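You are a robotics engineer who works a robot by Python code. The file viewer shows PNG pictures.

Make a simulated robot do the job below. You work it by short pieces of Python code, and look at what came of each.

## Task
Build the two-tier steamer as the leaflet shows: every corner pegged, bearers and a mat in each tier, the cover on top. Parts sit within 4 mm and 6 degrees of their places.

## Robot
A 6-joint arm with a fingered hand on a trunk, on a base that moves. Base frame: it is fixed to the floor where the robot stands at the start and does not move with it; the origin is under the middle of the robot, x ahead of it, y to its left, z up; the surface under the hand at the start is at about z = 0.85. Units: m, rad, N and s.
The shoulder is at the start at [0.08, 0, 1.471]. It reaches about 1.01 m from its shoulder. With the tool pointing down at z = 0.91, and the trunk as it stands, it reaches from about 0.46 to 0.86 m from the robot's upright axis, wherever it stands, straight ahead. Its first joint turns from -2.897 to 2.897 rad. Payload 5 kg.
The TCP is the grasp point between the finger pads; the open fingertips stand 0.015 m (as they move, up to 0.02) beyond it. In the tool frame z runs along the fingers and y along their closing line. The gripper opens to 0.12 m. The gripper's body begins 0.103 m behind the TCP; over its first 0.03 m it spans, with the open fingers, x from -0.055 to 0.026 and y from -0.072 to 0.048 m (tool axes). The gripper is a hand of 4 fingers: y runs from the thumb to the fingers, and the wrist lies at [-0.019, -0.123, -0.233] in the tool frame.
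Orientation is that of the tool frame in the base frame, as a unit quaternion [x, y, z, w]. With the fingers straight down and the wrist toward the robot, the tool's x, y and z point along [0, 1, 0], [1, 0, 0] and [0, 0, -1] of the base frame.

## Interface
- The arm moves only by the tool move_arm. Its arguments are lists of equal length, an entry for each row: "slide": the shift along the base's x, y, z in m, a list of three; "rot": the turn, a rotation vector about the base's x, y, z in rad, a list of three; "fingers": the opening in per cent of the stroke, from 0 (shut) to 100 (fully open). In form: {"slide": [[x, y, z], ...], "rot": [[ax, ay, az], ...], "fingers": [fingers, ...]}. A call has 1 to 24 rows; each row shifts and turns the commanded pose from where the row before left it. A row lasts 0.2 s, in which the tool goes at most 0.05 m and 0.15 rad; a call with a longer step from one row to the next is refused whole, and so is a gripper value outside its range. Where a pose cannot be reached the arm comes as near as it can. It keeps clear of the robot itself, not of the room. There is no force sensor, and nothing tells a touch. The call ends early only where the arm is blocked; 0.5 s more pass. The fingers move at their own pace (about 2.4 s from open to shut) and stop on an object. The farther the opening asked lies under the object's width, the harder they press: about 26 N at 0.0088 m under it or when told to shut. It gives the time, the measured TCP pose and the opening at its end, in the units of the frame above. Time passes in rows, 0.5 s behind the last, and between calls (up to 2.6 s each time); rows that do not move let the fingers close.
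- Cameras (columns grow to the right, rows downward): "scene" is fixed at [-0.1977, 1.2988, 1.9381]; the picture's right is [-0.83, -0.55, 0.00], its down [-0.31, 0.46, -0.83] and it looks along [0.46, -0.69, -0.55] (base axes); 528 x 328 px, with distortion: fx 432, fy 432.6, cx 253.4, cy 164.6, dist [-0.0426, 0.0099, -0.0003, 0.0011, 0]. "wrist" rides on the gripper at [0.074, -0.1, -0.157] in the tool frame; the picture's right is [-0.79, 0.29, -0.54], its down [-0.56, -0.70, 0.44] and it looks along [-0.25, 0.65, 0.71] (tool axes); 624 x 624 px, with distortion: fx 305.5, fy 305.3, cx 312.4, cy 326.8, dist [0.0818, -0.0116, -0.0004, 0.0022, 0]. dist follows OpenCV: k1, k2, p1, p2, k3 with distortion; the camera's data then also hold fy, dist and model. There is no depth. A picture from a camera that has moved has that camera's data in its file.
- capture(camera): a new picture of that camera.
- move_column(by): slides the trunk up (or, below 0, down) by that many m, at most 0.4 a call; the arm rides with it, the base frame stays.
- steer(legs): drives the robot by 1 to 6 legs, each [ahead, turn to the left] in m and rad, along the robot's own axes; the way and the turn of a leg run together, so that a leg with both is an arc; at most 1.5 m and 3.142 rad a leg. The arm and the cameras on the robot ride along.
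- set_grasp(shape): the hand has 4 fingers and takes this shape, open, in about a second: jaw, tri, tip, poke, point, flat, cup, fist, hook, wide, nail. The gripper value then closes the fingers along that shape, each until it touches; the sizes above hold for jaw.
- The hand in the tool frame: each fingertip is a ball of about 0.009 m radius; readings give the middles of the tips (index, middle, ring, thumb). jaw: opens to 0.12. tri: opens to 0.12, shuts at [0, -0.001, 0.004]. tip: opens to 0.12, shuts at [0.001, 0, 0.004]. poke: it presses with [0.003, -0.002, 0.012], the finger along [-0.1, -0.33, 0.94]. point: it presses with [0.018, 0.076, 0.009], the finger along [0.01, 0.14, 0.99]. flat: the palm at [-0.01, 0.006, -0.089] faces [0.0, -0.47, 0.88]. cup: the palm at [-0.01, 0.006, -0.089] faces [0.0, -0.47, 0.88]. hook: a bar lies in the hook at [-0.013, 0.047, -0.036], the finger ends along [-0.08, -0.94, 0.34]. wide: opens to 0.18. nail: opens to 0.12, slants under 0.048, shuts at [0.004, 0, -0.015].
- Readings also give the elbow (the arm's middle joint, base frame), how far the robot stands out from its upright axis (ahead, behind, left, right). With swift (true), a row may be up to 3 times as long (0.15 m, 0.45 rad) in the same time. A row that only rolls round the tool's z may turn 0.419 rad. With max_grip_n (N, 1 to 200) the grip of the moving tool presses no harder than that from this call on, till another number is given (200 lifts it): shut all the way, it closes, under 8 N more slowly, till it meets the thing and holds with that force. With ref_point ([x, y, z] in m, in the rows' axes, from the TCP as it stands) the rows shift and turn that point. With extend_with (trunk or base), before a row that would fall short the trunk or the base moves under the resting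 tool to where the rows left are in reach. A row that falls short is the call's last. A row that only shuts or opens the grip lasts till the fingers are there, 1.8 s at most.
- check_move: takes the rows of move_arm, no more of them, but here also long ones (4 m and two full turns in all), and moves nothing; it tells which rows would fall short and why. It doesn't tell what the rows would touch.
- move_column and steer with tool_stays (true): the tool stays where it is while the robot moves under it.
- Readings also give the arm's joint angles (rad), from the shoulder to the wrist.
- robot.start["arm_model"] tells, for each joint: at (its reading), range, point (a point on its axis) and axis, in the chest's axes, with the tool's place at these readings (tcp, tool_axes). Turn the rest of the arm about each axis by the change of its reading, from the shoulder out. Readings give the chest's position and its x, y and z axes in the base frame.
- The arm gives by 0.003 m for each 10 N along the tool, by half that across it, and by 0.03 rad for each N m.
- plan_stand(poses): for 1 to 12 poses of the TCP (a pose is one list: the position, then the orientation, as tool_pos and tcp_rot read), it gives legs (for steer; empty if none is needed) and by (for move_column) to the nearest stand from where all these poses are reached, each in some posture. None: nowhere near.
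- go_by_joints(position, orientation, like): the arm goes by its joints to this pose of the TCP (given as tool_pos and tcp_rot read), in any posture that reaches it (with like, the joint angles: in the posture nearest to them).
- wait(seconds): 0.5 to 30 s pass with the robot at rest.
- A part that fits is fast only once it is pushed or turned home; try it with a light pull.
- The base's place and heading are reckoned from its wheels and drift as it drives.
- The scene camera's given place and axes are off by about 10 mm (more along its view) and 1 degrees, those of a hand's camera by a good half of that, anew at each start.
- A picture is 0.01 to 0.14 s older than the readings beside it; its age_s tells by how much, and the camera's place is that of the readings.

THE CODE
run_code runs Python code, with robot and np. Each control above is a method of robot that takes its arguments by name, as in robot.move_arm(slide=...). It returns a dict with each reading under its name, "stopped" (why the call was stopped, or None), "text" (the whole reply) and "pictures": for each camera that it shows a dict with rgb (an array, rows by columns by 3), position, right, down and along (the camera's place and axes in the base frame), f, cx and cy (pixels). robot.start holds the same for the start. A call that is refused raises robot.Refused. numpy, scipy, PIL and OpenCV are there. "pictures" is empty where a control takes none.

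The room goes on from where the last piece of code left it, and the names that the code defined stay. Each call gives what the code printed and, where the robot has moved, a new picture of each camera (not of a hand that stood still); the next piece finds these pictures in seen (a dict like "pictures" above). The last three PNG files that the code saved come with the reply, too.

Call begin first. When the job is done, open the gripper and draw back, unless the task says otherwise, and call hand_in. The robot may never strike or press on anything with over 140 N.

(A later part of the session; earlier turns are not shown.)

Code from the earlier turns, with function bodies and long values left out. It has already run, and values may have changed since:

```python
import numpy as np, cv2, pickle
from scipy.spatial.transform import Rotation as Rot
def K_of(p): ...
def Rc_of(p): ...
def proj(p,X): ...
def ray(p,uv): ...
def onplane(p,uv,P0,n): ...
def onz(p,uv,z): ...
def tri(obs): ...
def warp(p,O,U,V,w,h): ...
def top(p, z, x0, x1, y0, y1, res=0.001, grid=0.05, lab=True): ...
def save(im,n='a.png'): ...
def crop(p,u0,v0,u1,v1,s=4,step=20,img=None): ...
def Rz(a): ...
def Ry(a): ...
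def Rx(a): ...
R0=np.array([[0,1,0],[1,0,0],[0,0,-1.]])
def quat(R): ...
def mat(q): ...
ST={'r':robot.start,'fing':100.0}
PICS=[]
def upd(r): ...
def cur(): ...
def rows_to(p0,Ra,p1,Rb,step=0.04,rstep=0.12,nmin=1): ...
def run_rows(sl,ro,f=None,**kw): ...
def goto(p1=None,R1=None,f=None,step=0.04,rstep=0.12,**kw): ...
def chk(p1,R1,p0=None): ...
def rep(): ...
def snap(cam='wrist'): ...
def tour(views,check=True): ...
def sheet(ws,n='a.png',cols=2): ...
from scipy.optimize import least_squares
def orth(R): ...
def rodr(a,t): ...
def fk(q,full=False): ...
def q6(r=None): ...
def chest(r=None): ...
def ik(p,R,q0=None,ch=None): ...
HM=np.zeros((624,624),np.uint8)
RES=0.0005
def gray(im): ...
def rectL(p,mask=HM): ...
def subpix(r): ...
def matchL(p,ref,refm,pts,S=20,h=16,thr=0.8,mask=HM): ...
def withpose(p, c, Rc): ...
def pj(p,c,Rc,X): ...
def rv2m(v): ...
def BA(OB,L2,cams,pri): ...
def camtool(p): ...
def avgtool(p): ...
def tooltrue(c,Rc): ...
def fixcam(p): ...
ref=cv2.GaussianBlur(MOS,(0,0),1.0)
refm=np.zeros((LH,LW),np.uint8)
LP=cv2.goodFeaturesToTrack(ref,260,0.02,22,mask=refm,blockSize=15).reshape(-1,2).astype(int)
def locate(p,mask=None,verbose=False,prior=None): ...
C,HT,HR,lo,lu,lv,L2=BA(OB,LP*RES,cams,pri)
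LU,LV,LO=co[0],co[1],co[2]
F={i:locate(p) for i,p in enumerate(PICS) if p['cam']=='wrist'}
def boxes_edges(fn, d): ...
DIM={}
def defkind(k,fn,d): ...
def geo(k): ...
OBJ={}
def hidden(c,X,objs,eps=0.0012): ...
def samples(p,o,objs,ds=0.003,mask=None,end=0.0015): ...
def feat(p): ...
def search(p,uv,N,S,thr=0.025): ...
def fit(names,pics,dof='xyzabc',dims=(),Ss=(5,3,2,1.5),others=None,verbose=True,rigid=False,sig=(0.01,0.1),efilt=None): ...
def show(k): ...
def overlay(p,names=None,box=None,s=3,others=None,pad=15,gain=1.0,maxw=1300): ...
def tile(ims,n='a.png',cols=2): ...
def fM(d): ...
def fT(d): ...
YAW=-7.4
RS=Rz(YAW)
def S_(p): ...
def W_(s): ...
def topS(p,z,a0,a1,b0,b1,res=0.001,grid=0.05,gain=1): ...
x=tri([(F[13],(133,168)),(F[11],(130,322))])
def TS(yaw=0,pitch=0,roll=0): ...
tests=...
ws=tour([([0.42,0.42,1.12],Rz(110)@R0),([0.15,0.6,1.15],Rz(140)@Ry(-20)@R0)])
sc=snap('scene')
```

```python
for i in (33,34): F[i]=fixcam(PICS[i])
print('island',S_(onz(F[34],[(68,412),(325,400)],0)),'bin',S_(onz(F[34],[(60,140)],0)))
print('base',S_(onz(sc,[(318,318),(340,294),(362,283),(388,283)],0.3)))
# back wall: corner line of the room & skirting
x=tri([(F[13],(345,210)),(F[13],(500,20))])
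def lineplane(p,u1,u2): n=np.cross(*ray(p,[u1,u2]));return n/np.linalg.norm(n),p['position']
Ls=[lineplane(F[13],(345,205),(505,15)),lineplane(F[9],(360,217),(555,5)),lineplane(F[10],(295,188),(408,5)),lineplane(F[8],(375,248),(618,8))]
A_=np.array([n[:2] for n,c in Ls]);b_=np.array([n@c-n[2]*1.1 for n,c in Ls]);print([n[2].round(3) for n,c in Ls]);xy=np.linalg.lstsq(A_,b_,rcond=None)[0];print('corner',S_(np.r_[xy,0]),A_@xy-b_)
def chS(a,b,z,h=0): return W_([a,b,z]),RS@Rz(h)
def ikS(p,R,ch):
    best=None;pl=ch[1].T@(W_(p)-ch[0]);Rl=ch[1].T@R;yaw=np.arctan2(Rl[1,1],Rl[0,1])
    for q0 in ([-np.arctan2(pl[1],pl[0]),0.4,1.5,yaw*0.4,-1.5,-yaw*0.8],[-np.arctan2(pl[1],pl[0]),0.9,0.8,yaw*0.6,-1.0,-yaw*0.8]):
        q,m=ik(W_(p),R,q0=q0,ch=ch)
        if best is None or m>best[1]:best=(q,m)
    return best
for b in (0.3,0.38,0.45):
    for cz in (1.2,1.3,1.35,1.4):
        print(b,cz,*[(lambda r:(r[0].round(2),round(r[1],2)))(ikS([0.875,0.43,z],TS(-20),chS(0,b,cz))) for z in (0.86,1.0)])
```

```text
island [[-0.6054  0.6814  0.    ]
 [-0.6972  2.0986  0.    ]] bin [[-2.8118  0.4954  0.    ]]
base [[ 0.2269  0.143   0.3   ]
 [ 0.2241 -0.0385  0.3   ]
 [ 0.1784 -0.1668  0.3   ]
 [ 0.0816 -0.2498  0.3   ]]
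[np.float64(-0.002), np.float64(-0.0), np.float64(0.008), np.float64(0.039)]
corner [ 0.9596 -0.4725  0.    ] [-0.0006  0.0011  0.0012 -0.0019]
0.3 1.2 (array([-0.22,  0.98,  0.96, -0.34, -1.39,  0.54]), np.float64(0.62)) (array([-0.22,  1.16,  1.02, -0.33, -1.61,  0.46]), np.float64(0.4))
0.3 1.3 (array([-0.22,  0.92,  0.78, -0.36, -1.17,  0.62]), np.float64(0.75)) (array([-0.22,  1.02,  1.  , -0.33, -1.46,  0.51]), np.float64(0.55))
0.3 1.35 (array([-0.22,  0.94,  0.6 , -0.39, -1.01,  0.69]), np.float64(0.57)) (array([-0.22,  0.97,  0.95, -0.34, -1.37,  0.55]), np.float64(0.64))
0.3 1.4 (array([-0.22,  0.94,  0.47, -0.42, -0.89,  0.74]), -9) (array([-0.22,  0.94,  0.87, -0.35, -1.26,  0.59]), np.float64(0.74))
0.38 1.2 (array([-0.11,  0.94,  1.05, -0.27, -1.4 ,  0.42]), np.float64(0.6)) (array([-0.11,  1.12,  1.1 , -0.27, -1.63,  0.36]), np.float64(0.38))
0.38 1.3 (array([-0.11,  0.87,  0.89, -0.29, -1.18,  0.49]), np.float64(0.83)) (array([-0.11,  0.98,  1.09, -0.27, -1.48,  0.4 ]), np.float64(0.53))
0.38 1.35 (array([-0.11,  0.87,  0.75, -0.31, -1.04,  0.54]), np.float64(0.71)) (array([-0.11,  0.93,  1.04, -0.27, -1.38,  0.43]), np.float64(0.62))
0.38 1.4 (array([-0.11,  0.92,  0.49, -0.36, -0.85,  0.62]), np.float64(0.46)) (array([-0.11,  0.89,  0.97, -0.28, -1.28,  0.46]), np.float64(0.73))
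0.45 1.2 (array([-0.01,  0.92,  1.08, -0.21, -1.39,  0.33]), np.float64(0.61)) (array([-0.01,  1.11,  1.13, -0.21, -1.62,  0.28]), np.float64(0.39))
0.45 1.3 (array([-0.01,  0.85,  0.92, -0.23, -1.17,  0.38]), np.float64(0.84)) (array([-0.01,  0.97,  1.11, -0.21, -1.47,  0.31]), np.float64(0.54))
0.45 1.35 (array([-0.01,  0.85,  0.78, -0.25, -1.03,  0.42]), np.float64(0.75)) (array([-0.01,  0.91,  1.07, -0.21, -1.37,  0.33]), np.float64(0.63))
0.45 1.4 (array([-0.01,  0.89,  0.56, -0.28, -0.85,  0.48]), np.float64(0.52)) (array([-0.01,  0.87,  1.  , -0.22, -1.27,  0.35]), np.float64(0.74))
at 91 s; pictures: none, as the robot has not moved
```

```python
def grip(f,rows=1,**kw):
    r=run_rows([[0,0,0]]*rows,[[0,0,0]]*rows,f,**kw); return r
def settle(t=0.5): return upd(robot.wait(seconds=t))
HP={}
for sh in ('jaw','tri','tip'):
    if sh!='jaw': upd(robot.set_grasp(shape=sh)); ST['fing']=100
    for f in (60,30,12):
        grip(f); settle(1.0); w=snap(); HP[sh,f]=w; print(sh,f,w['gw'],w['tips'])
ims=[]
for k,w in HP.items():
    im=crop(w,200,180,624,560,s=1.15)
    for tp_ in w['tips']:
        uv=pj(w,HT,HR,np.array([tp_]))[0];d=np.linalg.norm(np.array(tp_)-HT)
        cv2.circle(im,(int((uv[0]-200)*1.15),int((uv[1]-180)*1.15)),int(1.15*305*0.009/d),(255,0,0),1)
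    ims.append(im)
tile(ims,cols=3)
```

```text
jaw 60 0.0718 [[0.0081, 0.0453, 0.0057], [-0.0138, 0.0451, 0.0049], [-0.0353, 0.0462, 0.0003], [-0.0004, -0.0457, 0.0049]]
jaw 30 0.0366 [[0.0073, 0.0269, 0.0054], [-0.0136, 0.027, 0.0051], [-0.0351, 0.0279, 0.0005], [0.0, -0.0288, 0.0033]]
jaw 12 0.0151 [[0.008, 0.0159, 0.0052], [-0.0134, 0.016, 0.0052], [-0.035, 0.0179, 0.0], [-0.0006, -0.0186, 0.0037]]
tri 60 0.0727 [[0.0114, 0.0457, 0.0053], [-0.0113, 0.0451, 0.0052], [-0.0319, -0.008, -0.0646], [0.0, -0.046, 0.0037]]
tri 30 0.0355 [[0.012, 0.0271, 0.0047], [-0.0109, 0.0271, 0.0054], [-0.0328, -0.0078, -0.0646], [-0.0003, -0.0279, 0.0046]]
tri 12 0.0146 [[0.0109, 0.0156, 0.0058], [-0.0107, 0.0157, 0.0044], [-0.0325, -0.0076, -0.0659], [0.0001, -0.0166, 0.0036]]
tip 60 0.0721 [[-0.0007, 0.0453, 0.0046], [-0.0123, -0.0036, -0.0556], [-0.0336, -0.0079, -0.0658], [0.0006, -0.0461, 0.0046]]
tip 30 0.0329 [[0.0009, 0.0258, 0.0046], [-0.0113, -0.0044, -0.0553], [-0.0328, -0.0083, -0.0653], [-0.0003, -0.0282, 0.0036]]
tip 12 0.0153 [[0.002, 0.0163, 0.0046], [-0.0125, -0.0038, -0.0552], [-0.0328, -0.0083, -0.0653], [-0.0006, -0.0178, 0.003]]
at 115 s; pictures: scene, wrist, a.png
```

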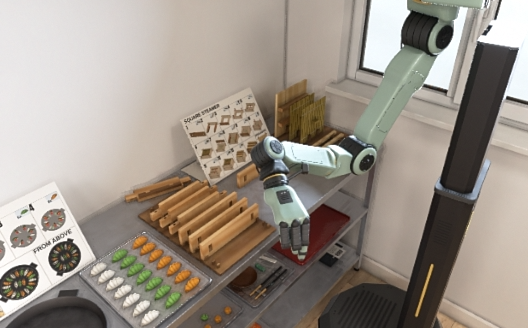

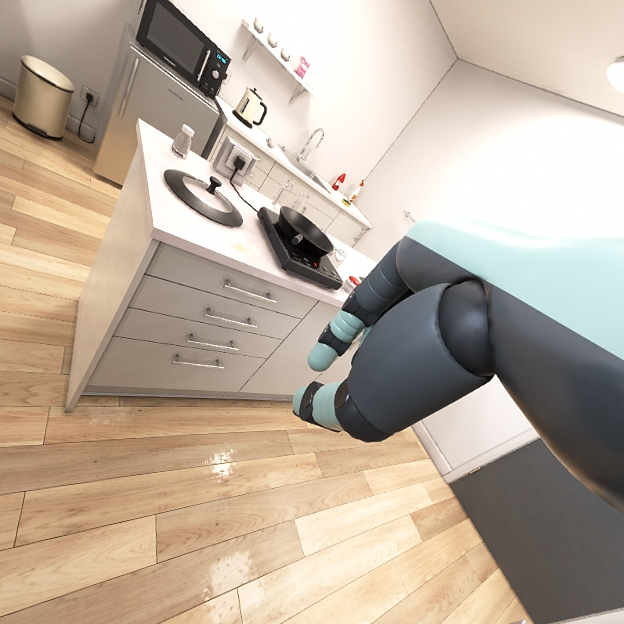

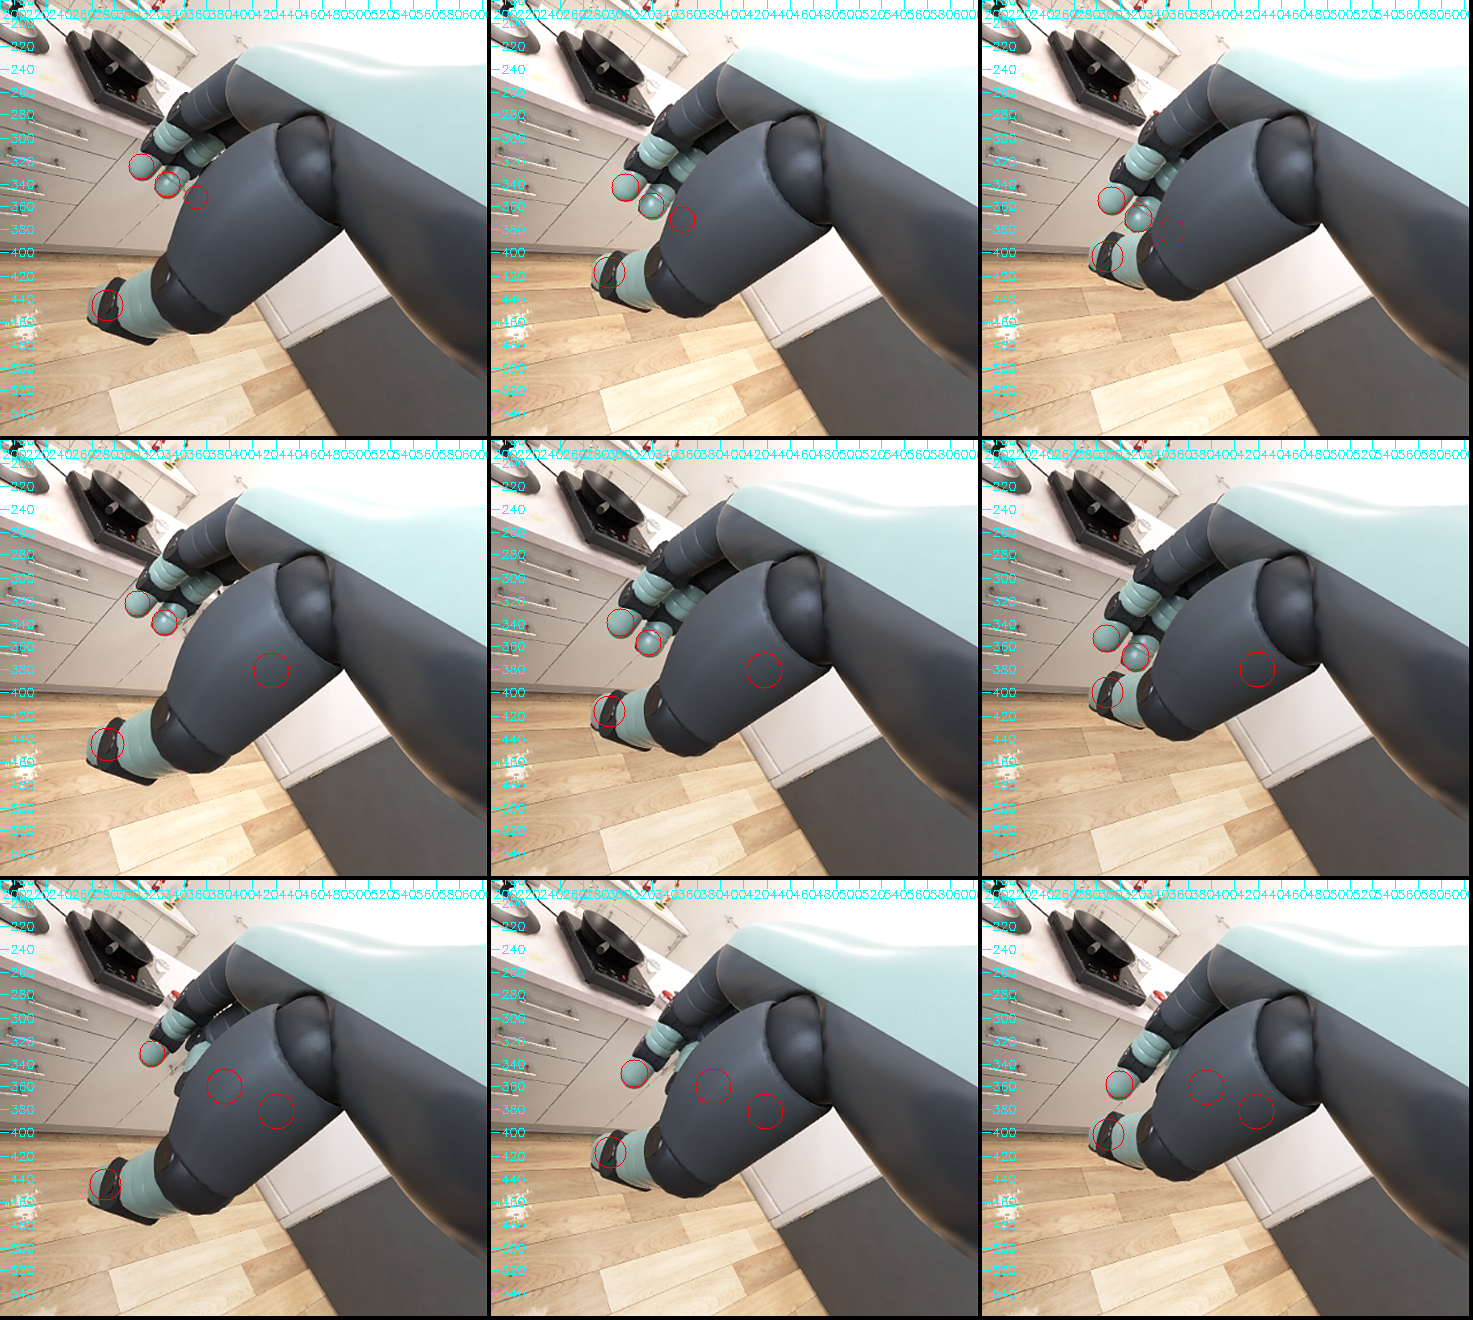

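```python
upd(robot.set_grasp(shape='jaw'));ST['fing']=100
def TA(az,p,roll=0):  # hand pointing to azimuth az (S frame), p deg below horizontal
    return RS@Rz(az)@Ry(-(90-p))@R0@Rz(roll)
tests={'pick':([0.863,0.47,0.878],TS(-20)),'lay':([0.534,0.39,0.96],TS(-90)),'rg90':([0.534,0.35,0.937],TA(90,28)),'rg70':([0.534,0.35,0.937],TA(70,28)),'up':([0.534,0.3,1.02],TA(90,90)),
'L1':([0.49,0.203,0.905],TS(90)),'L2up':([0.49,0.203,1.03],TS(90)),'R2up':([0.49,-0.007,1.03],TS(-90)),'T3':([0.724,0.478,0.915],TS(0)),'peg8':([0.39,-0.40,0.91],TS(0)),'pegup':([0.41,0.203,1.05],TS(0))}
for a in (0,-0.05):
  for b in (0.1,0.18,0.24,0.3):
    s=''
    for k,(p,R) in tests.items():
        m=[(ikS(p,R,chS(a,b,cz))[1],cz) for cz in (1.25,1.32,1.4,1.48,1.555)];m=max(m);s+=' %s %.2f@%.2f'%(k,*m)
    print(a,b,s)
```

```text
0 0.1  pick -9.00@1.55 lay 0.03@1.55 rg90 0.46@1.25 rg70 0.79@1.32 up 0.25@1.55 L1 0.36@1.55 L2up 0.08@1.55 R2up 0.06@1.55 T3 0.80@1.48 peg8 0.71@1.55 pegup 0.18@1.55
0 0.18  pick 0.43@1.25 lay -0.01@1.55 rg90 0.30@1.25 rg70 0.62@1.25 up 0.15@1.55 L1 0.26@1.55 L2up -0.02@1.55 R2up 0.18@1.55 T3 0.91@1.48 peg8 0.64@1.48 pegup 0.15@1.55
0 0.24  pick 0.70@1.25 lay -0.01@1.55 rg90 0.19@1.25 rg70 0.48@1.25 up 0.08@1.55 L1 0.19@1.55 L2up -0.09@1.55 R2up 0.26@1.55 T3 0.94@1.55 peg8 0.60@1.40 pegup 0.16@1.55
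0 0.3  pick 0.75@1.32 lay 0.02@1.55 rg90 0.08@1.25 rg70 0.36@1.25 up 0.02@1.55 L1 0.15@1.55 L2up -0.14@1.55 R2up 0.35@1.55 T3 1.05@1.55 peg8 0.17@1.25 pegup 0.21@1.55
-0.05 0.1  pick -9.00@1.55 lay 0.17@1.55 rg90 0.45@1.25 rg70 0.79@1.32 up 0.29@1.55 L1 0.40@1.55 L2up 0.11@1.55 R2up 0.09@1.55 T3 0.75@1.40 peg8 0.79@1.55 pegup 0.27@1.55
-0.05 0.18  pick -9.00@1.55 lay 0.08@1.55 rg90 0.31@1.25 rg70 0.64@1.25 up 0.20@1.55 L1 0.31@1.55 L2up 0.03@1.55 R2up 0.20@1.55 T3 0.81@1.40 peg8 0.68@1.48 pegup 0.25@1.55
-0.05 0.24  pick -9.00@1.55 lay 0.08@1.55 rg90 0.20@1.25 rg70 0.51@1.25 up 0.14@1.55 L1 0.26@1.55 L2up -0.03@1.55 R2up 0.28@1.55 T3 0.95@1.48 peg8 0.51@1.32 pegup 0.26@1.55
-0.05 0.3  pick 0.28@1.25 lay 0.10@1.55 rg90 0.10@1.25 rg70 0.40@1.25 up 0.08@1.55 L1 0.22@1.55 L2up -0.07@1.55 R2up 0.36@1.55 T3 0.97@1.48 peg8 -9.00@1.55 pegup 0.30@1.55
at 116 s; pictures: scene, wrist
```

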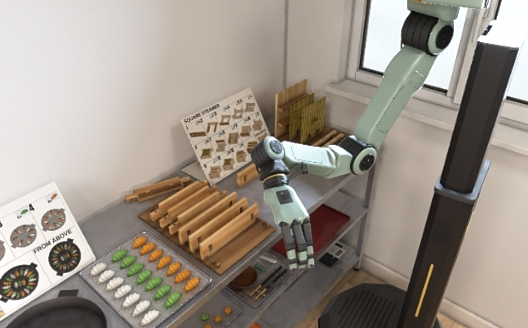

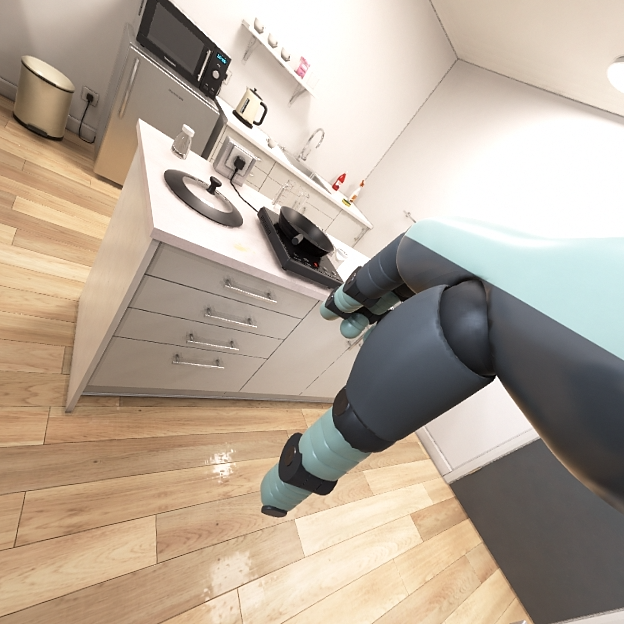

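```python
lib5=r'''
ODO={'R':np.eye(3),'t':np.zeros(3)}
def o2w(p): return ODO['R']@np.asarray(p,float)+ODO['t']
def reading():
    r=ST['r'];p=np.array(r['tool_pos']);R=mat(r['tcp_rot'])
    cp,cR=np.array(r['chest position']),orth(np.array(r['chest axes']).T);a,b=fk(q6())
    return o2w(0.6*p+0.4*(cR@a+cp)),ODO['R']@Rot.from_matrix([R,cR@b]).mean().as_matrix()
def chest(r=None):
    r=r or ST['r']; return o2w(r['chest position']),ODO['R']@orth(np.array(r['chest axes']).T)
def cur(): return ST['est'][0].copy(),ST['est'][1].copy()
def resync(): ST['est']=reading()
def blend(k):
    p,R=reading();e,E=ST['est'];dp=p-e;dr=Rot.from_matrix(R@E.T).as_rotvec()
    if np.linalg.norm(dp)>0.003 or np.linalg.norm(dr)>0.012: print('  off by',(S_(dp)*1e3).round(1),np.degrees(S_(dr)).round(2))
    if k: ST['est']=(e+k*dp,rv2m(k*dr)@E)
def run_rows(sl,ro,f=None,k=None,**kw):
    if f is None: f=ST['fing']
    fs=[float(f)]*len(sl) if np.ndim(f)==0 else [float(x) for x in f]
    sl=np.array(sl,float);ro=np.array(ro,float)
    for i in range(0,len(sl),24):
        r=upd(robot.move_arm(slide=(sl[i:i+24]@ODO['R']).tolist(),rot=(ro[i:i+24]@ODO['R']).tolist(),fingers=fs[i:i+24],**kw))
        ST['fing']=fs[i:i+24][-1];e,E=ST['est']
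        for a,b in zip(sl[i:i+24],ro[i:i+24]): e=e+a;E=rv2m(b)@E
        ST['est']=(e,E)
        if r['stopped']: print('STOPPED:',r['stopped']); resync(); return r
    blend(k if k is not None else (0.3 if np.abs(sl).sum()+0.2*np.abs(ro).sum()>0.08 else 0))
    return r
def path_rows(wps,step=0.03,rstep=0.1):
    p0,Ra=cur();SL=[];RO=[]
    for p,R in wps:
        p=p0 if p is None else np.array(p,float);R=Ra if R is None else R
        sl,ro=rows_to(p0,Ra,p,R,step,rstep);SL+=sl;RO+=ro;p0,Ra=p,R
    return SL,RO
def col(by):
    r=upd(robot.move_column(by=float(by)));resync()
    if r['stopped']:print('STOPPED',r['stopped'])
def colto(z,stay=False):
    by=z-ST['r']['chest position'][2];r=upd(robot.move_column(by=float(by),tool_stays=stay));resync()
    if r['stopped']:print('STOPPED',r['stopped'])
def rep():
    r=ST['r'];p,R=reading()
    print('t',r.get('clock'),'S',(S_(p)*1e3).round(1),'rv',np.degrees(Rot.from_matrix(RS.T@R@R0.T).as_rotvec()).round(2),'w',r['grip_width'],'q',q6(),'cz',r['chest position'][2],'stop',r['stopped'])
def handmask(tips,gw):
    m=np.zeros((624,624),np.uint8);uv=pj(PICS[0],HT,HR,np.array(tips))
    def hull(cs):
        P=np.vstack([np.c_[c[0]+c[2]*np.cos(np.arange(12)*np.pi/6),c[1]+c[2]*np.sin(np.arange(12)*np.pi/6)] for c in cs]);cv2.fillConvexPoly(m,cv2.convexHull(P.astype(np.int32)),1)
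    cv2.fillPoly(m,[np.array([(624,228),(520,228),(440,211),(405,220),(392,250),(440,340),(492,388),(512,415),(548,472),(624,524)])],1)
    i,t=uv[0],uv[3]
    hull([(i[0],i[1],14),(i[0]+12,i[1]-22,15)]);hull([(i[0]+12,i[1]-22,15),(362,284,17),(410,248,19),(420,340,40)])
    for u in uv[1:3]: hull([(u[0],u[1],14),(u[0]+25,u[1]-30,14)])
    hull([(t[0],t[1]+2,21),(t[0]+30,t[1]+13,22)]);kv=min(435,405+0.65*(t[1]-403))
    hull([(371,kv,41),(490,378,8),(440,300,22),(385,352,30)])
    if gw>0.075: m|=HM
    return m
def snap(cam='wrist',loc=True,verbose=False,use=True):
    r=robot.capture(camera=cam); p=dict(r['pictures'][cam]);s=ST['r']
    p=withpose(p,o2w(p['position']),ODO['R']@Rc_of(p).T) if cam=='wrist' else p
    p['tp'],p['tR']=reading(); p['cam']=cam; p['id']=len(PICS);p['tips']=s['fingertips'];p['gw']=s['grip_width'];p['q']=s['joint angles']
    PICS.append(p)
    if cam=='wrist':
        p['mask']=handmask(p['tips'],p['gw']);a,A=camtool(p)
        pr=(0.62*p['tp']+0.38*a,Rot.from_matrix([p['tR'],A]).mean([0.62,0.38]).as_matrix());p['pr']=pr
        q=locate(p,mask=p['mask'],prior=pr,verbose=verbose) if loc else withpose(p,pr[0]+pr[1]@HT,pr[1]@HR)
        if not loc:q['T'],q['TR']=pr;q['nL']=0
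        F[p['id']]=q;return q
    return p
OBS={'table':[0.344,0.941,-0.453,1.6,0.1,0.85],'back':[0.96,2,-2,2,0,3],'side':[-2,2,-1,-0.4725,0,3],'sill':[-1,0.675,-0.5,-0.415,1.03,1.08],'lrack':[0.36,0.815,0.33,0.63,0.85,0.86],'rrack':[0.36,0.82,-0.43,-0.137,0.85,0.86],
'cover':[0.74,0.79,-0.40,-0.165,0.86,1.095],'mat1':[0.61,0.65,-0.38,-0.187,0.86,1.05],'mat2':[0.68,0.72,-0.38,-0.187,0.86,1.05],'pegs':[0.38,0.41,-0.42,-0.14,0.86,0.915],'bearers':[0.43,0.59,-0.38,-0.185,0.86,0.885]}
def spheres(p,R,f,pts=None):
    y=0.009+0.06*f/100;L=[]
    for x in (0.01,-0.012,-0.035):L+=[(x,y,0.004,0.009),(x,y+0.008,-0.02,0.012),(x,0.03+0.5*y,-0.05,0.014)]
    L+=[(0,-y,0.004,0.010),(0,-y-0.008,-0.015,0.013),(0,-0.035-0.3*y,-0.045,0.017),(0,-0.04,-0.08,0.024),(-0.015,0.005,-0.11,0.043),(-0.015,-0.035,-0.125,0.04),(-0.017,-0.07,-0.17,0.04),(-0.019,-0.123,-0.233,0.055),(0.073,-0.109,-0.16,0.028)]
    L=np.array(L);C=L[:,:3]@R.T+p;r=list(L[:,3])
    if pts is not None:
        ex=[pts[2]+(pts[4]-pts[2])*t for t in (0,0.25,0.5,0.75)]+[(pts[1]+pts[2])/2];C=np.vstack([C,ex]);r+=[0.07,0.06,0.055,0.05,0.06]
    return C,np.array(r)
def clear(C,r,skip=()):
    best=(9,None,None);Cs=S_(C)
    def bd(X,lo,hi):
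        d=np.maximum(lo-X,X-hi);return np.linalg.norm(np.maximum(d,0),axis=1)+np.minimum(d.max(1),0)
    def chk_(d,k):
        nonlocal best
        d=d-r;i=d.argmin()
        if d[i]<best[0]:best=(d[i],k,int(i))
    for k,b in OBS.items():
        if k not in skip:chk_(bd(Cs,np.array(b[0::2]),np.array(b[1::2])),k)
    if 'leaf' not in skip:
        Rl=np.c_[LU,LV,np.cross(LU,LV)];chk_(bd((C-LO)@Rl,np.array([-0.003,-0.003,-0.002]),np.array([0.423,0.30,0.01])),'leaf')
    for k,o in OBJ.items():
        if k in skip:continue
        X=(C-o['p'])@o['R']
        for s in geo(o['k'])[1]:chk_(bd(X,s[0],s[1]),k)
    return best
def plan(wps,f=None,skip=(),held=None,ch=None,start=None,verbose=True):
    f=ST['fing'] if f is None else f;ch=ch or chest();p,R=(start or cur())[:2];q=q6() if start is None or len(start)<3 else start[2];out=[];ok=True
    for p1,R1 in wps:
        p1=p if p1 is None else np.array(p1);R1=R if R1 is None else R1
        sl,ro=rows_to(p,R,p1,R1,0.02,0.08);mm=9;cb=(9,);hb=(9,);dq=0
        for a,b in zip(sl,ro):
            p=p+a;R=rv2m(b)@R;q2,m=ik(p,R,q0=q,ch=ch);dq=max(dq,np.abs(q2-q).max());q=q2;mm=min(mm,m)
            pts=fk(q,True)[2]@ch[1].T+ch[0];sk=list(skip)+([held] if held else [])
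            c=clear(*spheres(p,R,f,pts),skip=sk);cb=min(cb,c,key=lambda c:c[0])
            if held:
                o=OBJ[held];E=geo(o['k'])[0];X=np.vstack([E[:,0]*(1-t)+E[:,1]*t for t in np.linspace(0,1,7)]);X=(X@o['hR'].T+o['hp'])@R.T+p
                hb=min(hb,clear(X,np.zeros(len(X)),skip=sk),key=lambda c:c[0])
        ok&=mm>0.01
        if verbose:print('  plan',(S_(p)*1e3).round(0),'marg %.2f dq %.2f'%(mm,dq),'clear %.0f'%(cb[0]*1e3),cb[1:],*(['held %.0f'%(hb[0]*1e3),hb[1]] if held else []))
        out.append((mm,cb[0],hb[0]))
    ST['pq']=q;return np.array(out).min(0)
def go(wps,f=None,step=0.03,rstep=0.1,minc=0.004,skip=(),held=None,minh=-9,verbose=False,**kw):
    m=plan(wps,f=max(f or 0,ST['fing']),skip=skip,held=held,verbose=verbose)
    if m[0]<0.01 or m[1]<minc or m[2]<minh:
        if not verbose:plan(wps,f=max(f or 0,ST['fing']),skip=skip,held=held)
        raise RuntimeError('plan refused %s'%m)
    r=run_rows(*path_rows(wps,step,rstep),f,**kw)
    if r['stopped']: rep();raise RuntimeError('stopped')
    if held: carry(held)
    return r
def carry(k):
    p,R=cur();o=OBJ[k];o['p']=p+R@o['hp'];o['R']=R@o['hR']
def attach(k,T=None):
    p,R=T or cur();o=OBJ[k];o['hp']=R.T@(o['p']-p);o['hR']=R.T@o['R']
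def show(k):
    o=OBJ[k];print(' ',k,'S',(S_(o['p'])*1e3).round(1),'zyx',Rot.from_matrix(RS.T@o['R']).as_euler('ZYX',degrees=True).round(2))
'''
open('lib5.py','w').write(lib5); exec(lib5)
import warnings; warnings.filterwarnings('ignore')
resync();rep()
go([(W_([0.45,0.40,1.15]),TS(70,-10)),(W_([0.55,0.08,1.15]),TS(0))],verbose=True)
rep()
def drive(legs):
    r=upd(robot.steer(legs=legs));resync();x,y,h=r['robot x, y, heading']
    print('stop',r['stopped'],'base S',S_(o2w([x,y,0])),'hd',np.degrees(h+np.arctan2(ODO['R'][1,0],ODO['R'][0,0]))-YAW)
    return r
a0,b0=-0.2*np.cos(np.radians(7.57)),-0.2*np.sin(np.radians(7.57))-0.002
h=np.arctan2(0.2-b0,-0.10-a0);d=np.hypot(0.2-b0,-0.10-a0)
drive([[-0.2,0],[0,h-np.radians(7.57)],[d,0],[0,-h]])
```

```text
t 115.9 S [  69.8  614.  1148.8] rv [ 25.59  -7.27 145.5 ] w 0.1125 q [-1.131  0.473  1.557  0.948 -1.623 -1.049] cz 1.5561 stop None
  plan [ 450.  400. 1150.] marg 0.35 dq 0.06 clear 203 ('M2', 9)
  plan [ 550.   80. 1150.] marg 0.25 dq 0.04 clear 204 ('M2', 9)
t 122.8 S [ 551.7   79.1 1151.1] rv [0.2  0.2  0.18] w 0.1188 q [-0.012  0.145  2.265 -0.082 -1.77   0.096] cz 1.5555 stop None
stop None base S [-0.099   0.1985  0.    ] hd -0.4495217932922788
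at 132 s; pictures: scene, wrist
```

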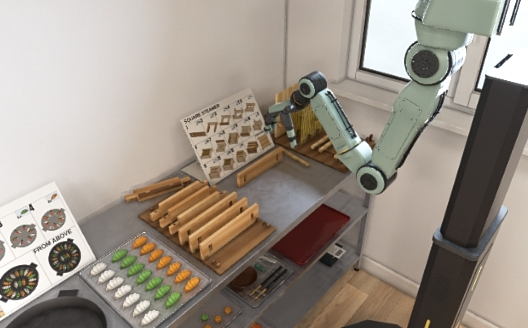

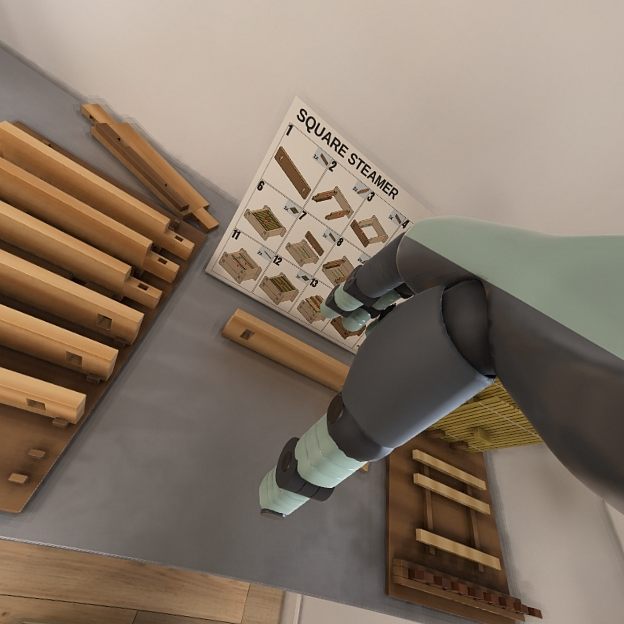

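```python
lib6=r'''
def relocal(ps,S0=40):
    tot=np.zeros(3)
    def moved(p,x):
        dR=rv2m([0,0,x[2]]);t,tR=p['pr'];c=np.array([0.6,0.1,0]);return dR@(t-c)+c+[x[0],x[1],0],dR@tR
    x=np.zeros(3)
    for S in (S0,10,4):
        M=[]
        for p in ps:
            t,tR=moved(p,x);q=withpose(p,t+tR@HT,tR@HR);o=matchL(q,ref,refm,LP,S=S,mask=p['mask'],thr=0.8)
            if len(o)>=6:M.append((p,np.array([LO+LP[k][0]*RES*LU+LP[k][1]*RES*LV for k,_ in o]),np.array([u for _,u in o])))
        def res(v):
            out=[]
            for a,(p,X,uv) in enumerate(M):
                t,tR=moved(p,v);e=v[3+6*a:9+6*a];t=t+e[:3];tR=rv2m(e[3:])@tR
                out+=[((pj(p,t+tR@HT,tR@HR,X)-uv)/0.2).ravel(),e[:3]/0.0004,e[3:]/0.0008]
            return np.concatenate(out)
        s=least_squares(res,np.r_[x,np.zeros(6*len(M))],loss='soft_l1',x_scale=0.001);x=s.x[:3]
    print('reloc',[len(m[1]) for m in M],'dx',(x[:2]*1e3).round(2),'dyaw',np.degrees(x[2]).round(3),'med',np.median(np.abs(s.fun)).round(2)*0.2)
    dR=rv2m([0,0,x[2]]);c=np.array([0.6,0.1,0])
    ODO['t']=dR@(ODO['t']-c)+c+[x[0],x[1],0];ODO['R']=dR@ODO['R'];resync()
    for p in ps:
        p['pr']=moved(p,x);F[p['id']]=locate(p,mask=p['mask'],prior=p['pr'],verbose=True);F[p['id']]['pr']=p['pr']
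def look(views,loc=True,**kw):
    out=[]
    for p,R in views:
        go([(W_(p),R)],**kw);settle();out.append(snap(loc=loc))
    return out
def relook(views):
    ps=look(views,loc=False);relocal(ps);return [F[p['id']] for p in ps]
'''
open('lib6.py','w').write(lib6); exec(lib6)
drive([[0.105,0]])
RV=[([0.58,0.0,1.10],TS(5)),([0.60,0.10,1.08],TS(-20)),([0.62,0.22,1.08],TS(-45))]
ws=relook(RV)
tile([overlay(w,['M1'],box=(0,0,624,624),s=1) for w in ws],cols=3)
```

```text
stop None base S [0.0124 0.1933 0.    ] hd -0.3922260137791964
reloc [160, 153, 167] dx [-4.87  1.51] dyaw -0.313 med 0.026000000000000002
loc 45 155 [-0.2   0.1  -0.28] [-0.01  0.    0.03]
loc 46 151 [ 0.4  -0.03 -0.31] [-0.01  0.01 -0.  ]
loc 47 165 [-0.07 -0.06 -0.35] [ 0.01  0.06 -0.03]
at 141 s; pictures: scene, wrist, a.png
```

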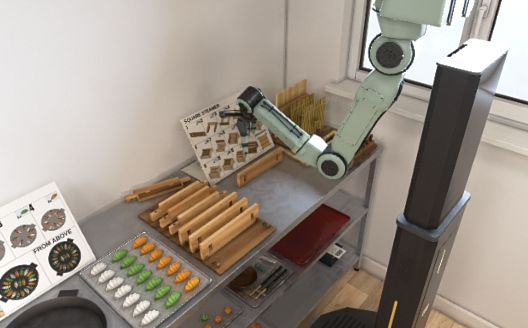

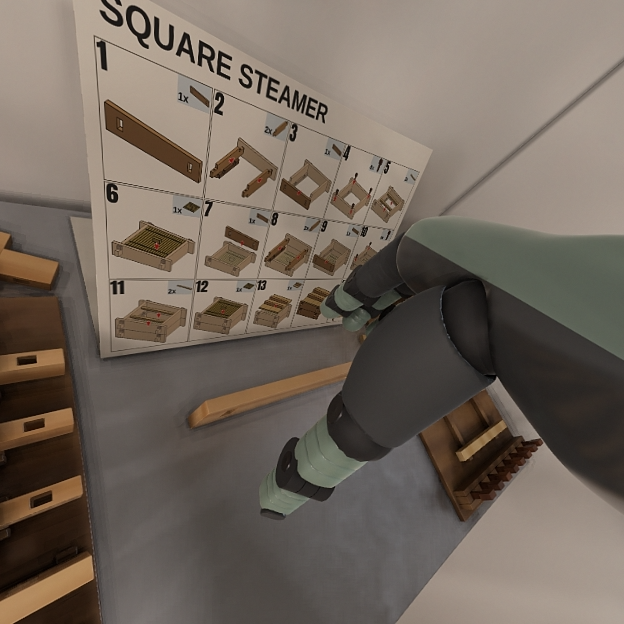

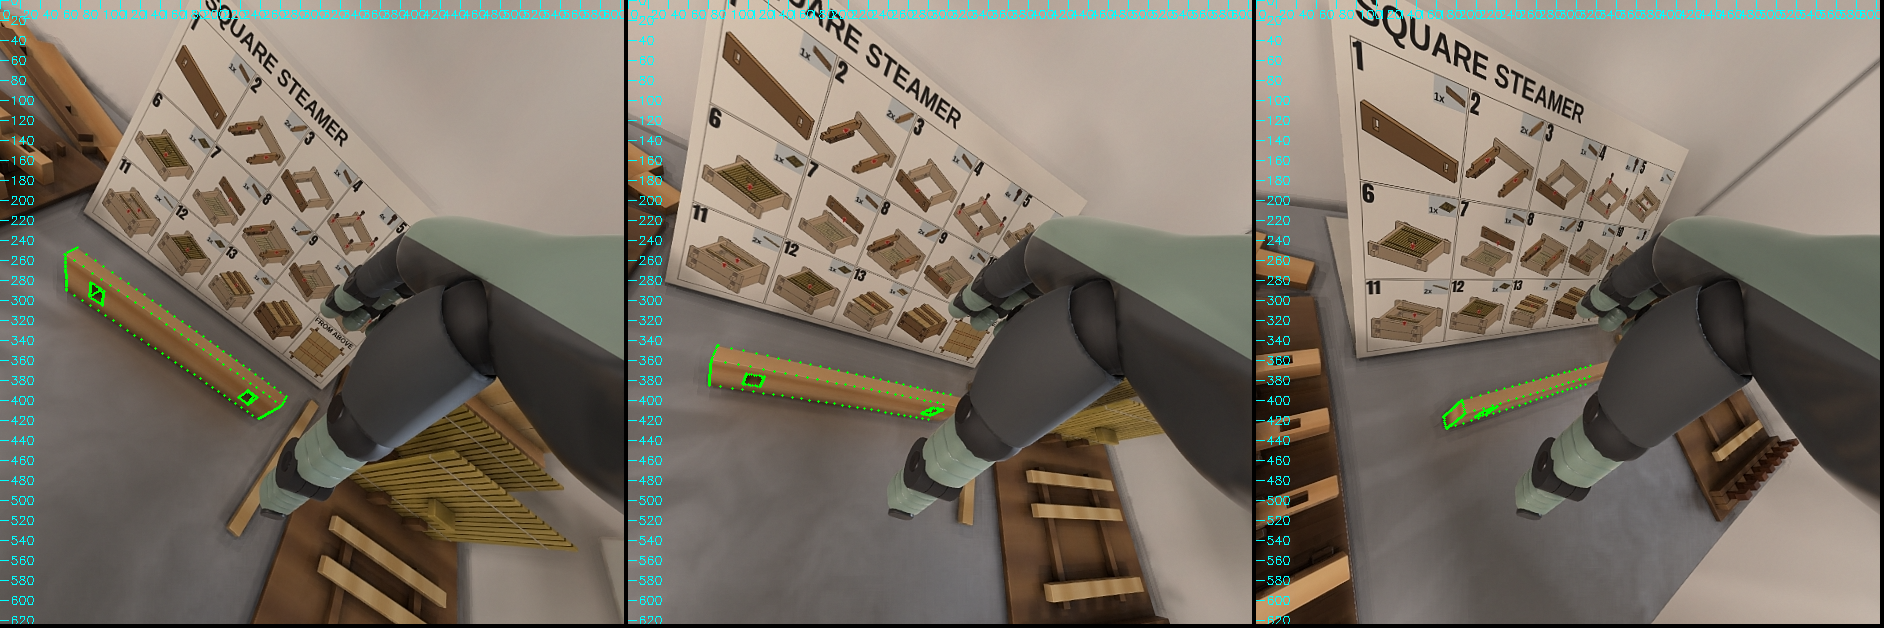

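```python
def nudge(d=(0,0,0),r=(0,0,0),about=None,n=1,f=None,held=None,**kw):
    # d in mm (S frame), r in deg (S frame) about a world point
    p,R=cur();dR=rv2m(W_(np.radians(r)));c=p if about is None else np.array(about)
    p1=c+dR@(p-c)+W_(np.array(d,float)*1e-3)
    sl,ro=rows_to(p,R,p1,dR@R,0.03,0.1,nmin=n);rr=run_rows(sl,ro,f,k=0,**kw)
    if held:carry(held)
    return rr
def pnp(p):
    o=matchL(p,ref,refm,LP,S=4,mask=p['mask'],thr=0.85);X=np.array([LO+LP[k][0]*RES*LU+LP[k][1]*RES*LV for k,_ in o]);uv=np.array([u for _,u in o])
    c0,Rc=p['position'],Rc_of(p).T
    s=least_squares(lambda x:(pj(p,c0+x[:3],rv2m(x[3:])@Rc,X)-uv).ravel()/0.1,np.zeros(6),loss='soft_l1',x_scale=0.001)
    return tooltrue(c0+s.x[:3],rv2m(s.x[3:])@Rc)
t0,Rt0=pnp(snap());tot=np.zeros(3)
for d in [(0,0,0),(0,0,0),(0,0.3,0),(0,0.3,0),(0,0.3,0),(0,-0.3,0),(0,-0.3,0),(1,0,0),(1,0,0),(-1,0,0),(0,0,0.5),(0,0,-0.5),(0,0,-0.5),(10,0,0),(-10,0,0)]:
    nudge(d);tot+=d;settle();t,Rt=pnp(snap());print(d,'err',(S_(t-t0)*1e3-tot).round(2),np.degrees(S_(Rot.from_matrix(Rt@Rt0.T).as_rotvec())).round(3))
```

```text
(0, 0, 0) err [ 0.01  0.04 -0.09] [0.006 0.01  0.01 ]
(0, 0, 0) err [ 0.01  0.09 -0.07] [0.004 0.009 0.01 ]
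(0, 0.3, 0) err [ 0.86  0.48 -0.14] [ 0.001  0.011 -0.002]
(0, 0.3, 0) err [ 0.87  0.18 -0.17] [-0.002  0.011 -0.002]
(0, 0.3, 0) err [ 0.85 -0.13 -0.17] [-0.     0.012 -0.003]
(0, -0.3, 0) err [ 0.86  0.18 -0.17] [-0.001  0.013 -0.   ]
(0, -0.3, 0) err [ 0.87  0.48 -0.16] [-0.     0.011 -0.003]
(1, 0, 0) err [ 0.58 -0.24 -0.3 ] [-0.004 -0.002 -0.004]
(1, 0, 0) err [ 0.4   0.43 -0.32] [ 0.001  0.011 -0.   ]
(-1, 0, 0) err [ 0.76 -0.19 -0.52] [-0.005  0.001 -0.002]
(0, 0, 0.5) err [ 0.8  -0.2  -0.04] [0.001 0.011 0.002]
(0, 0, -0.5) err [ 0.8  -0.19  0.45] [0.001 0.01  0.003]
(0, 0, -0.5) err [ 0.83 -0.13 -0.22] [-0.002 -0.    -0.003]
(10, 0, 0) err [ 1.02 -0.38  0.46] [0.004 0.009 0.004]
(-10, 0, 0) err [0.98 0.3  0.64] [-0.005  0.002  0.006]
at 154 s; pictures: scene, wrist
```

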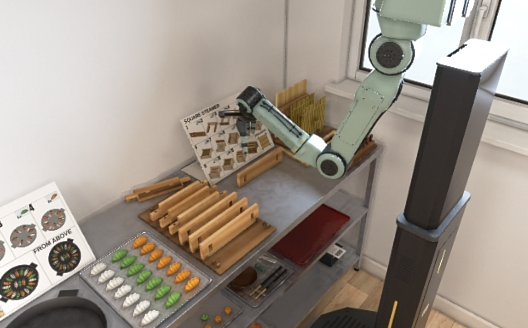

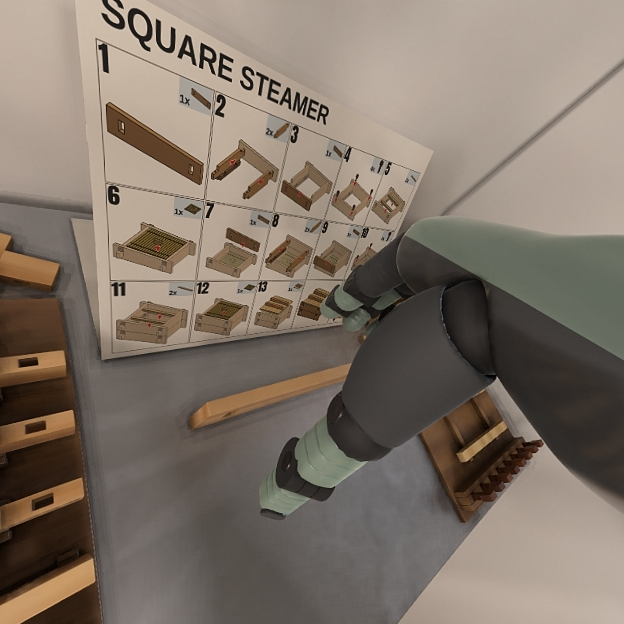

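```python
def tn(d=(0,0,0),r=(0,0,0),R=None,n=1,f=None,held=None,**kw):
    R=cur()[1] if R is None else R
    rr=run_rows([R@np.array(d,float)*1e-3/n]*n,[R@np.radians(r)/n]*n,f,k=0,**kw)
    if held:carry(held)
    return rr
t0,Rt0=pnp(snap());td=np.zeros(3);tr=np.zeros(3)
seq=[((0.3,0,0),(0,0,0))]*7+[((0,0,0),(0,0,0.15))]*7+[((0,0,0),(0.2,0,0))]*4+[((0,1,0),(0,0,0)),((0,-2,0),(0,0,0)),((20,0,0),(0,0,0)),((-20,0,0),(0,0,0))]
for d,r in seq:
    tn(d,r,R=Rt0);td+=d;tr+=r;settle();t,Rt=pnp(snap());print(td,tr,'act',(Rt0.T@(t-t0)*1e3).round(2),np.degrees(Rot.from_matrix(Rt0.T@Rt).as_rotvec()).round(3))
```

```text
[0.3 0.  0. ] [0. 0. 0.] act [0.19 0.16 0.04] [0.003 0.004 0.   ]
[0.6 0.  0. ] [0. 0. 0.] act [0.3  0.16 1.17] [ 0.006 -0.     0.009]
[0.9 0.  0. ] [0. 0. 0.] act [0.3  0.17 1.17] [ 0.006 -0.002  0.009]
[1.2 0.  0. ] [0. 0. 0.] act [0.3  0.17 1.15] [ 0.005 -0.001  0.01 ]
[1.5 0.  0. ] [0. 0. 0.] act [0.3  0.17 1.16] [ 0.005 -0.001  0.009]
[1.8 0.  0. ] [0. 0. 0.] act [ 0.98 -0.4   1.39] [-0.001  0.007  0.005]
[2.1 0.  0. ] [0. 0. 0.] act [ 0.94 -0.38  1.42] [0.001 0.006 0.004]
[2.1 0.  0. ] [0.   0.   0.15] act [ 0.97 -0.38  1.38] [0.001 0.008 0.005]
[2.1 0.  0. ] [0.  0.  0.3] act [ 0.95 -0.37  1.41] [0.    0.007 0.006]
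[2.1 0.  0. ] [0.   0.   0.45] act [ 1.6  -0.31  0.96] [ 0.011 -0.002  0.504]
[2.1 0.  0. ] [0.  0.  0.6] act [ 1.52 -0.33  0.93] [ 0.011 -0.003  0.505]
[2.1 0.  0. ] [0.   0.   0.75] act [ 1.54 -0.31  0.93] [0.01  0.    0.504]
[2.1 0.  0. ] [0.  0.  0.9] act [ 1.54 -0.31  1.01] [ 0.018 -0.006  0.988]
[2.1 0.  0. ] [0.   0.   1.05] act [ 1.6  -0.27  1.  ] [ 0.015 -0.003  0.99 ]
[2.1 0.  0. ] [0.2  0.   1.05] act [ 1.57 -0.29  1.03] [ 0.014 -0.005  0.99 ]
[2.1 0.  0. ] [0.4  0.   1.05] act [ 1.62 -0.54  1.1 ] [0.509 0.018 0.998]
[2.1 0.  0. ] [0.6  0.   1.05] act [ 1.66 -0.49  1.15] [0.507 0.022 0.989]
[2.1 0.  0. ] [0.8  0.   1.05] act [ 1.72 -0.7   1.12] [1.013 0.04  0.998]
[2.1 1.  0. ] [0.8  0.   1.05] act [1.76 0.4  1.22] [1.011 0.044 0.995]
[ 2.1 -1.   0. ] [0.8  0.   1.05] act [ 1.91 -1.59  0.39] [1.017 0.033 0.994]
[22.1 -1.   0. ] [0.8  0.   1.05] act [21.98 -1.86  0.55] [1.016 0.03  0.989]
[ 2.1 -1.   0. ] [0.8  0.   1.05] act [ 1.6  -2.05  0.81] [1.015 0.051 0.986]
at 175 s; pictures: scene, wrist
```

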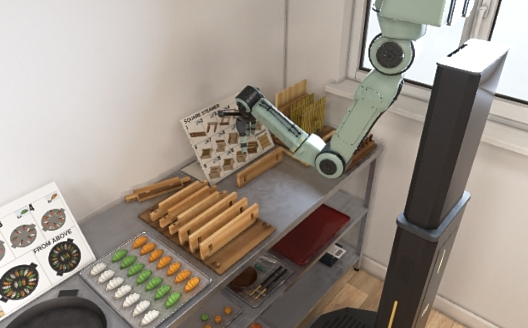

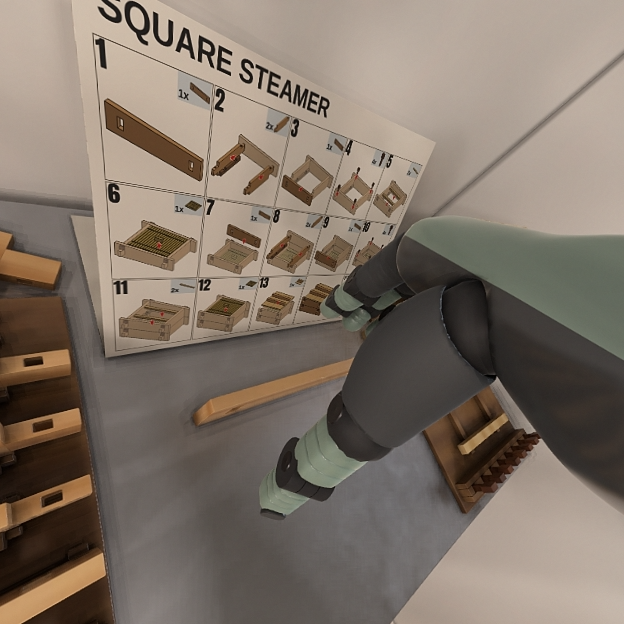

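```python
OBS['table'][5]=0.849
upd(robot.set_grasp(shape='tri'));ST['fing']=100;grip(33)
go([(W_([0.72,0.40,1.06]),TS(-20))])
colto(1.30,stay=True);rep()
o=OBJ['T4'];Rg=np.c_[o['R'][:,0],o['R'][:,2],-o['R'][:,1]];Rg=rv2m(Rg[:,0]*np.radians(-7))@Rg
print(S_(Rg[:,2]),S_(Rg[:,1]))
gp=o['p']+o['R']@[0,0.007+0.0092,0.019+0.009]-Rg@[0,0.0185,0.005];print(S_(gp))
plan([(gp+[-0.02,0,0.1],Rg),(gp+[0,0,0.04],Rg),(gp,Rg)],skip=['T4'])
go([(gp+[-0.02,0,0.1],Rg)]);settle();wa=snap(verbose=True)
go([(gp+[0,0,0.035],Rg)]);settle();wb=snap(verbose=True);rep()
fit('T4',[wa,wb],dof='xyzc',Ss=(3,2,1.5))
tile([overlay(wa,'T4',s=2),overlay(wb,'T4',s=2)])
```

```text
t 183.7 S [ 721.9  401.6 1061.3] rv [  0.06  -0.14 -20.  ] w 0.0407 q [-0.426  0.812  1.674 -0.464 -1.944  0.471] cz 1.301 stop None
[ 0.1146 -0.0416 -0.9925] [ 0.933  -0.3387  0.1219]
[0.8627 0.4729 0.8748]
  plan [843. 470. 975.] marg 0.12 dq 0.10 clear 64 ('back', 2)
  plan [863. 473. 915.] marg 0.64 dq 0.07 clear 42 ('lrack', 9)
  plan [863. 473. 875.] marg 0.66 dq 0.06 clear 8 ('table', 9)
  off by [-0.6 -1.3 -2.8] [-0.35  0.78 -0.02]
loc 87 67 [0.26 0.42 0.08] [ 0.01 -0.02  0.01]
loc 88 27 [ 0.06 -0.    0.32] [ 0.05 -0.01  0.06]
t 187.4 S [861.4 473.7 907.7] rv [ -1.26  -6.62 -20.03] w 0.0407 q [-0.466  0.972  0.777 -0.559 -1.22   0.853] cz 1.3011 stop None
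fit n 570 med 0.249 inl 0.87 sd [0.14 0.09 0.21 0.05]
  T4 S [854.6 475.3 855.4] zyx [70.11  0.   90.  ]
at 187 s; pictures: scene, wrist, a.png
```

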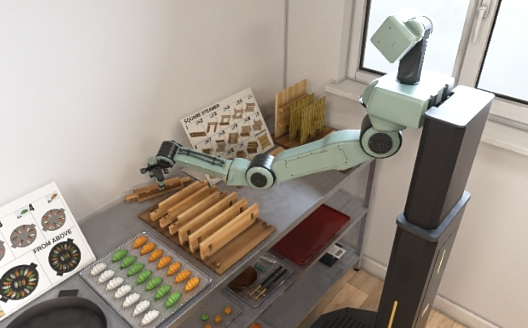

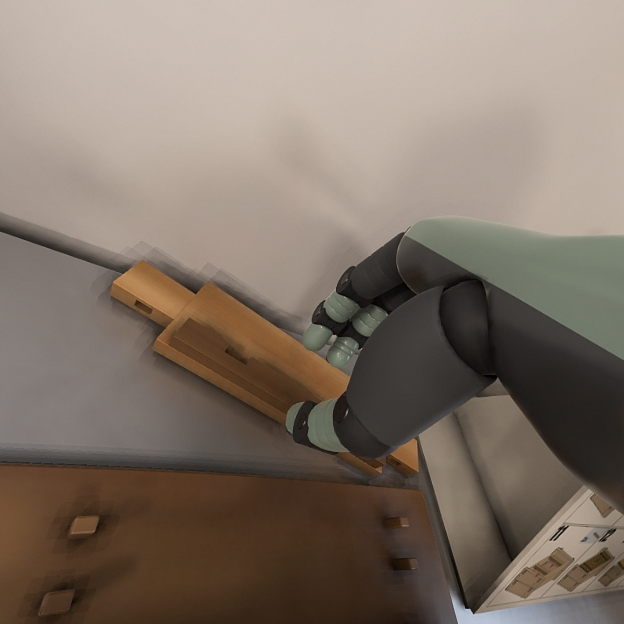

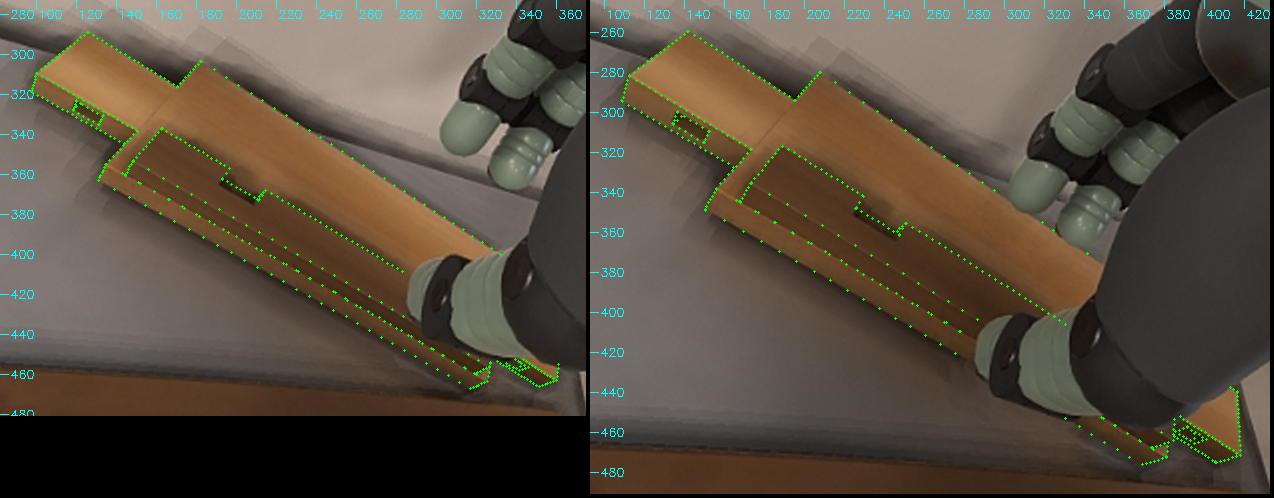

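```python
def adopt(w): ST['est']=(w['T'].copy(),w['TR'].copy())
adopt(wb);DIM['T']['nz']=0.011
gp=o['p']+o['R']@[0,0.007+0.0096,0.019+0.009]-Rg@[0,0.0185,0.005]
go([(gp,Rg)],skip=['T4'],step=0.01,k=0);settle();w=snap(verbose=True);rep()
print('tips in board',[((w['T']+w['TR']@np.array(t)-o['p'])@o['R']*1e3).round(1) for t in w['tips']])
grip(0,max_grip_n=25);grip(0,2);settle();w=snap(verbose=True);rep()
print('tips in board',[((w['T']+w['TR']@np.array(t)-o['p'])@o['R']*1e3).round(1) for t in w['tips']])
fit('T4',[w],dof='xyc',Ss=(3,2,1.5));attach('T4',(w['T'],w['TR']))
nudge((0,0,12),n=4,held='T4');settle();w2=snap(verbose=True);rep()
fit('T4',[w2],Ss=(5,3,2,1.5))
tile([overlay(w,'T4',s=2),overlay(w2,'T4',s=2)])
```

```text
loc 89 10 [ 0.3   0.19 -0.48] [ 0.03 -0.02  0.03]
t 188.9 S [862.2 471.8 875.9] rv [ -1.28  -7.11 -20.06] w 0.0408 q [-0.464  0.962  0.698 -0.583 -1.138  0.908] cz 1.3011 stop None
tips in board [array([ 9.9, 18.3, 36.9]), array([-11.8,  18.9,  37.8]), array([-33.4,  83. ,  -7.7]), array([ -0.1,  13.1, -21. ])]
loc 90 11 [ 0.28  0.19 -0.33] [ 0.03 -0.03  0.01]
t 192.1 S [862.7 471.5 876.9] rv [ -1.17  -7.13 -20.01] w 0.0153 q [-0.464  0.963  0.698 -0.583 -1.138  0.908] cz 1.3011 stop None
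tips in board [array([11. , 18.6, 23.4]), array([-11.8,  19. ,  22.1]), array([-33. ,  96.7,  -5.3]), array([ 0.3, 15.4, -8.1])]
fit n 266 med 0.272 inl 0.81 sd [0.09 0.11 0.06]
  T4 S [853.9 475.9 855.4] zyx [70.04  0.   90.  ]
loc 91 13 [ 0.17  0.16 -0.45] [-0.   -0.03 -0.01]
t 193.8 S [862.7 472.1 887. ] rv [ -1.22  -6.94 -19.98] w 0.015 q [-0.464  0.963  0.728 -0.574 -1.166  0.888] cz 1.3011 stop None
fit n 266 med 0.188 inl 0.87 sd [0.17 0.11 0.2  0.14 0.16 0.09]
  T4 S [853.4 475.9 866.1] zyx [70.21 -0.2  90.41]
at 194 s; pictures: scene, wrist, a.png
```

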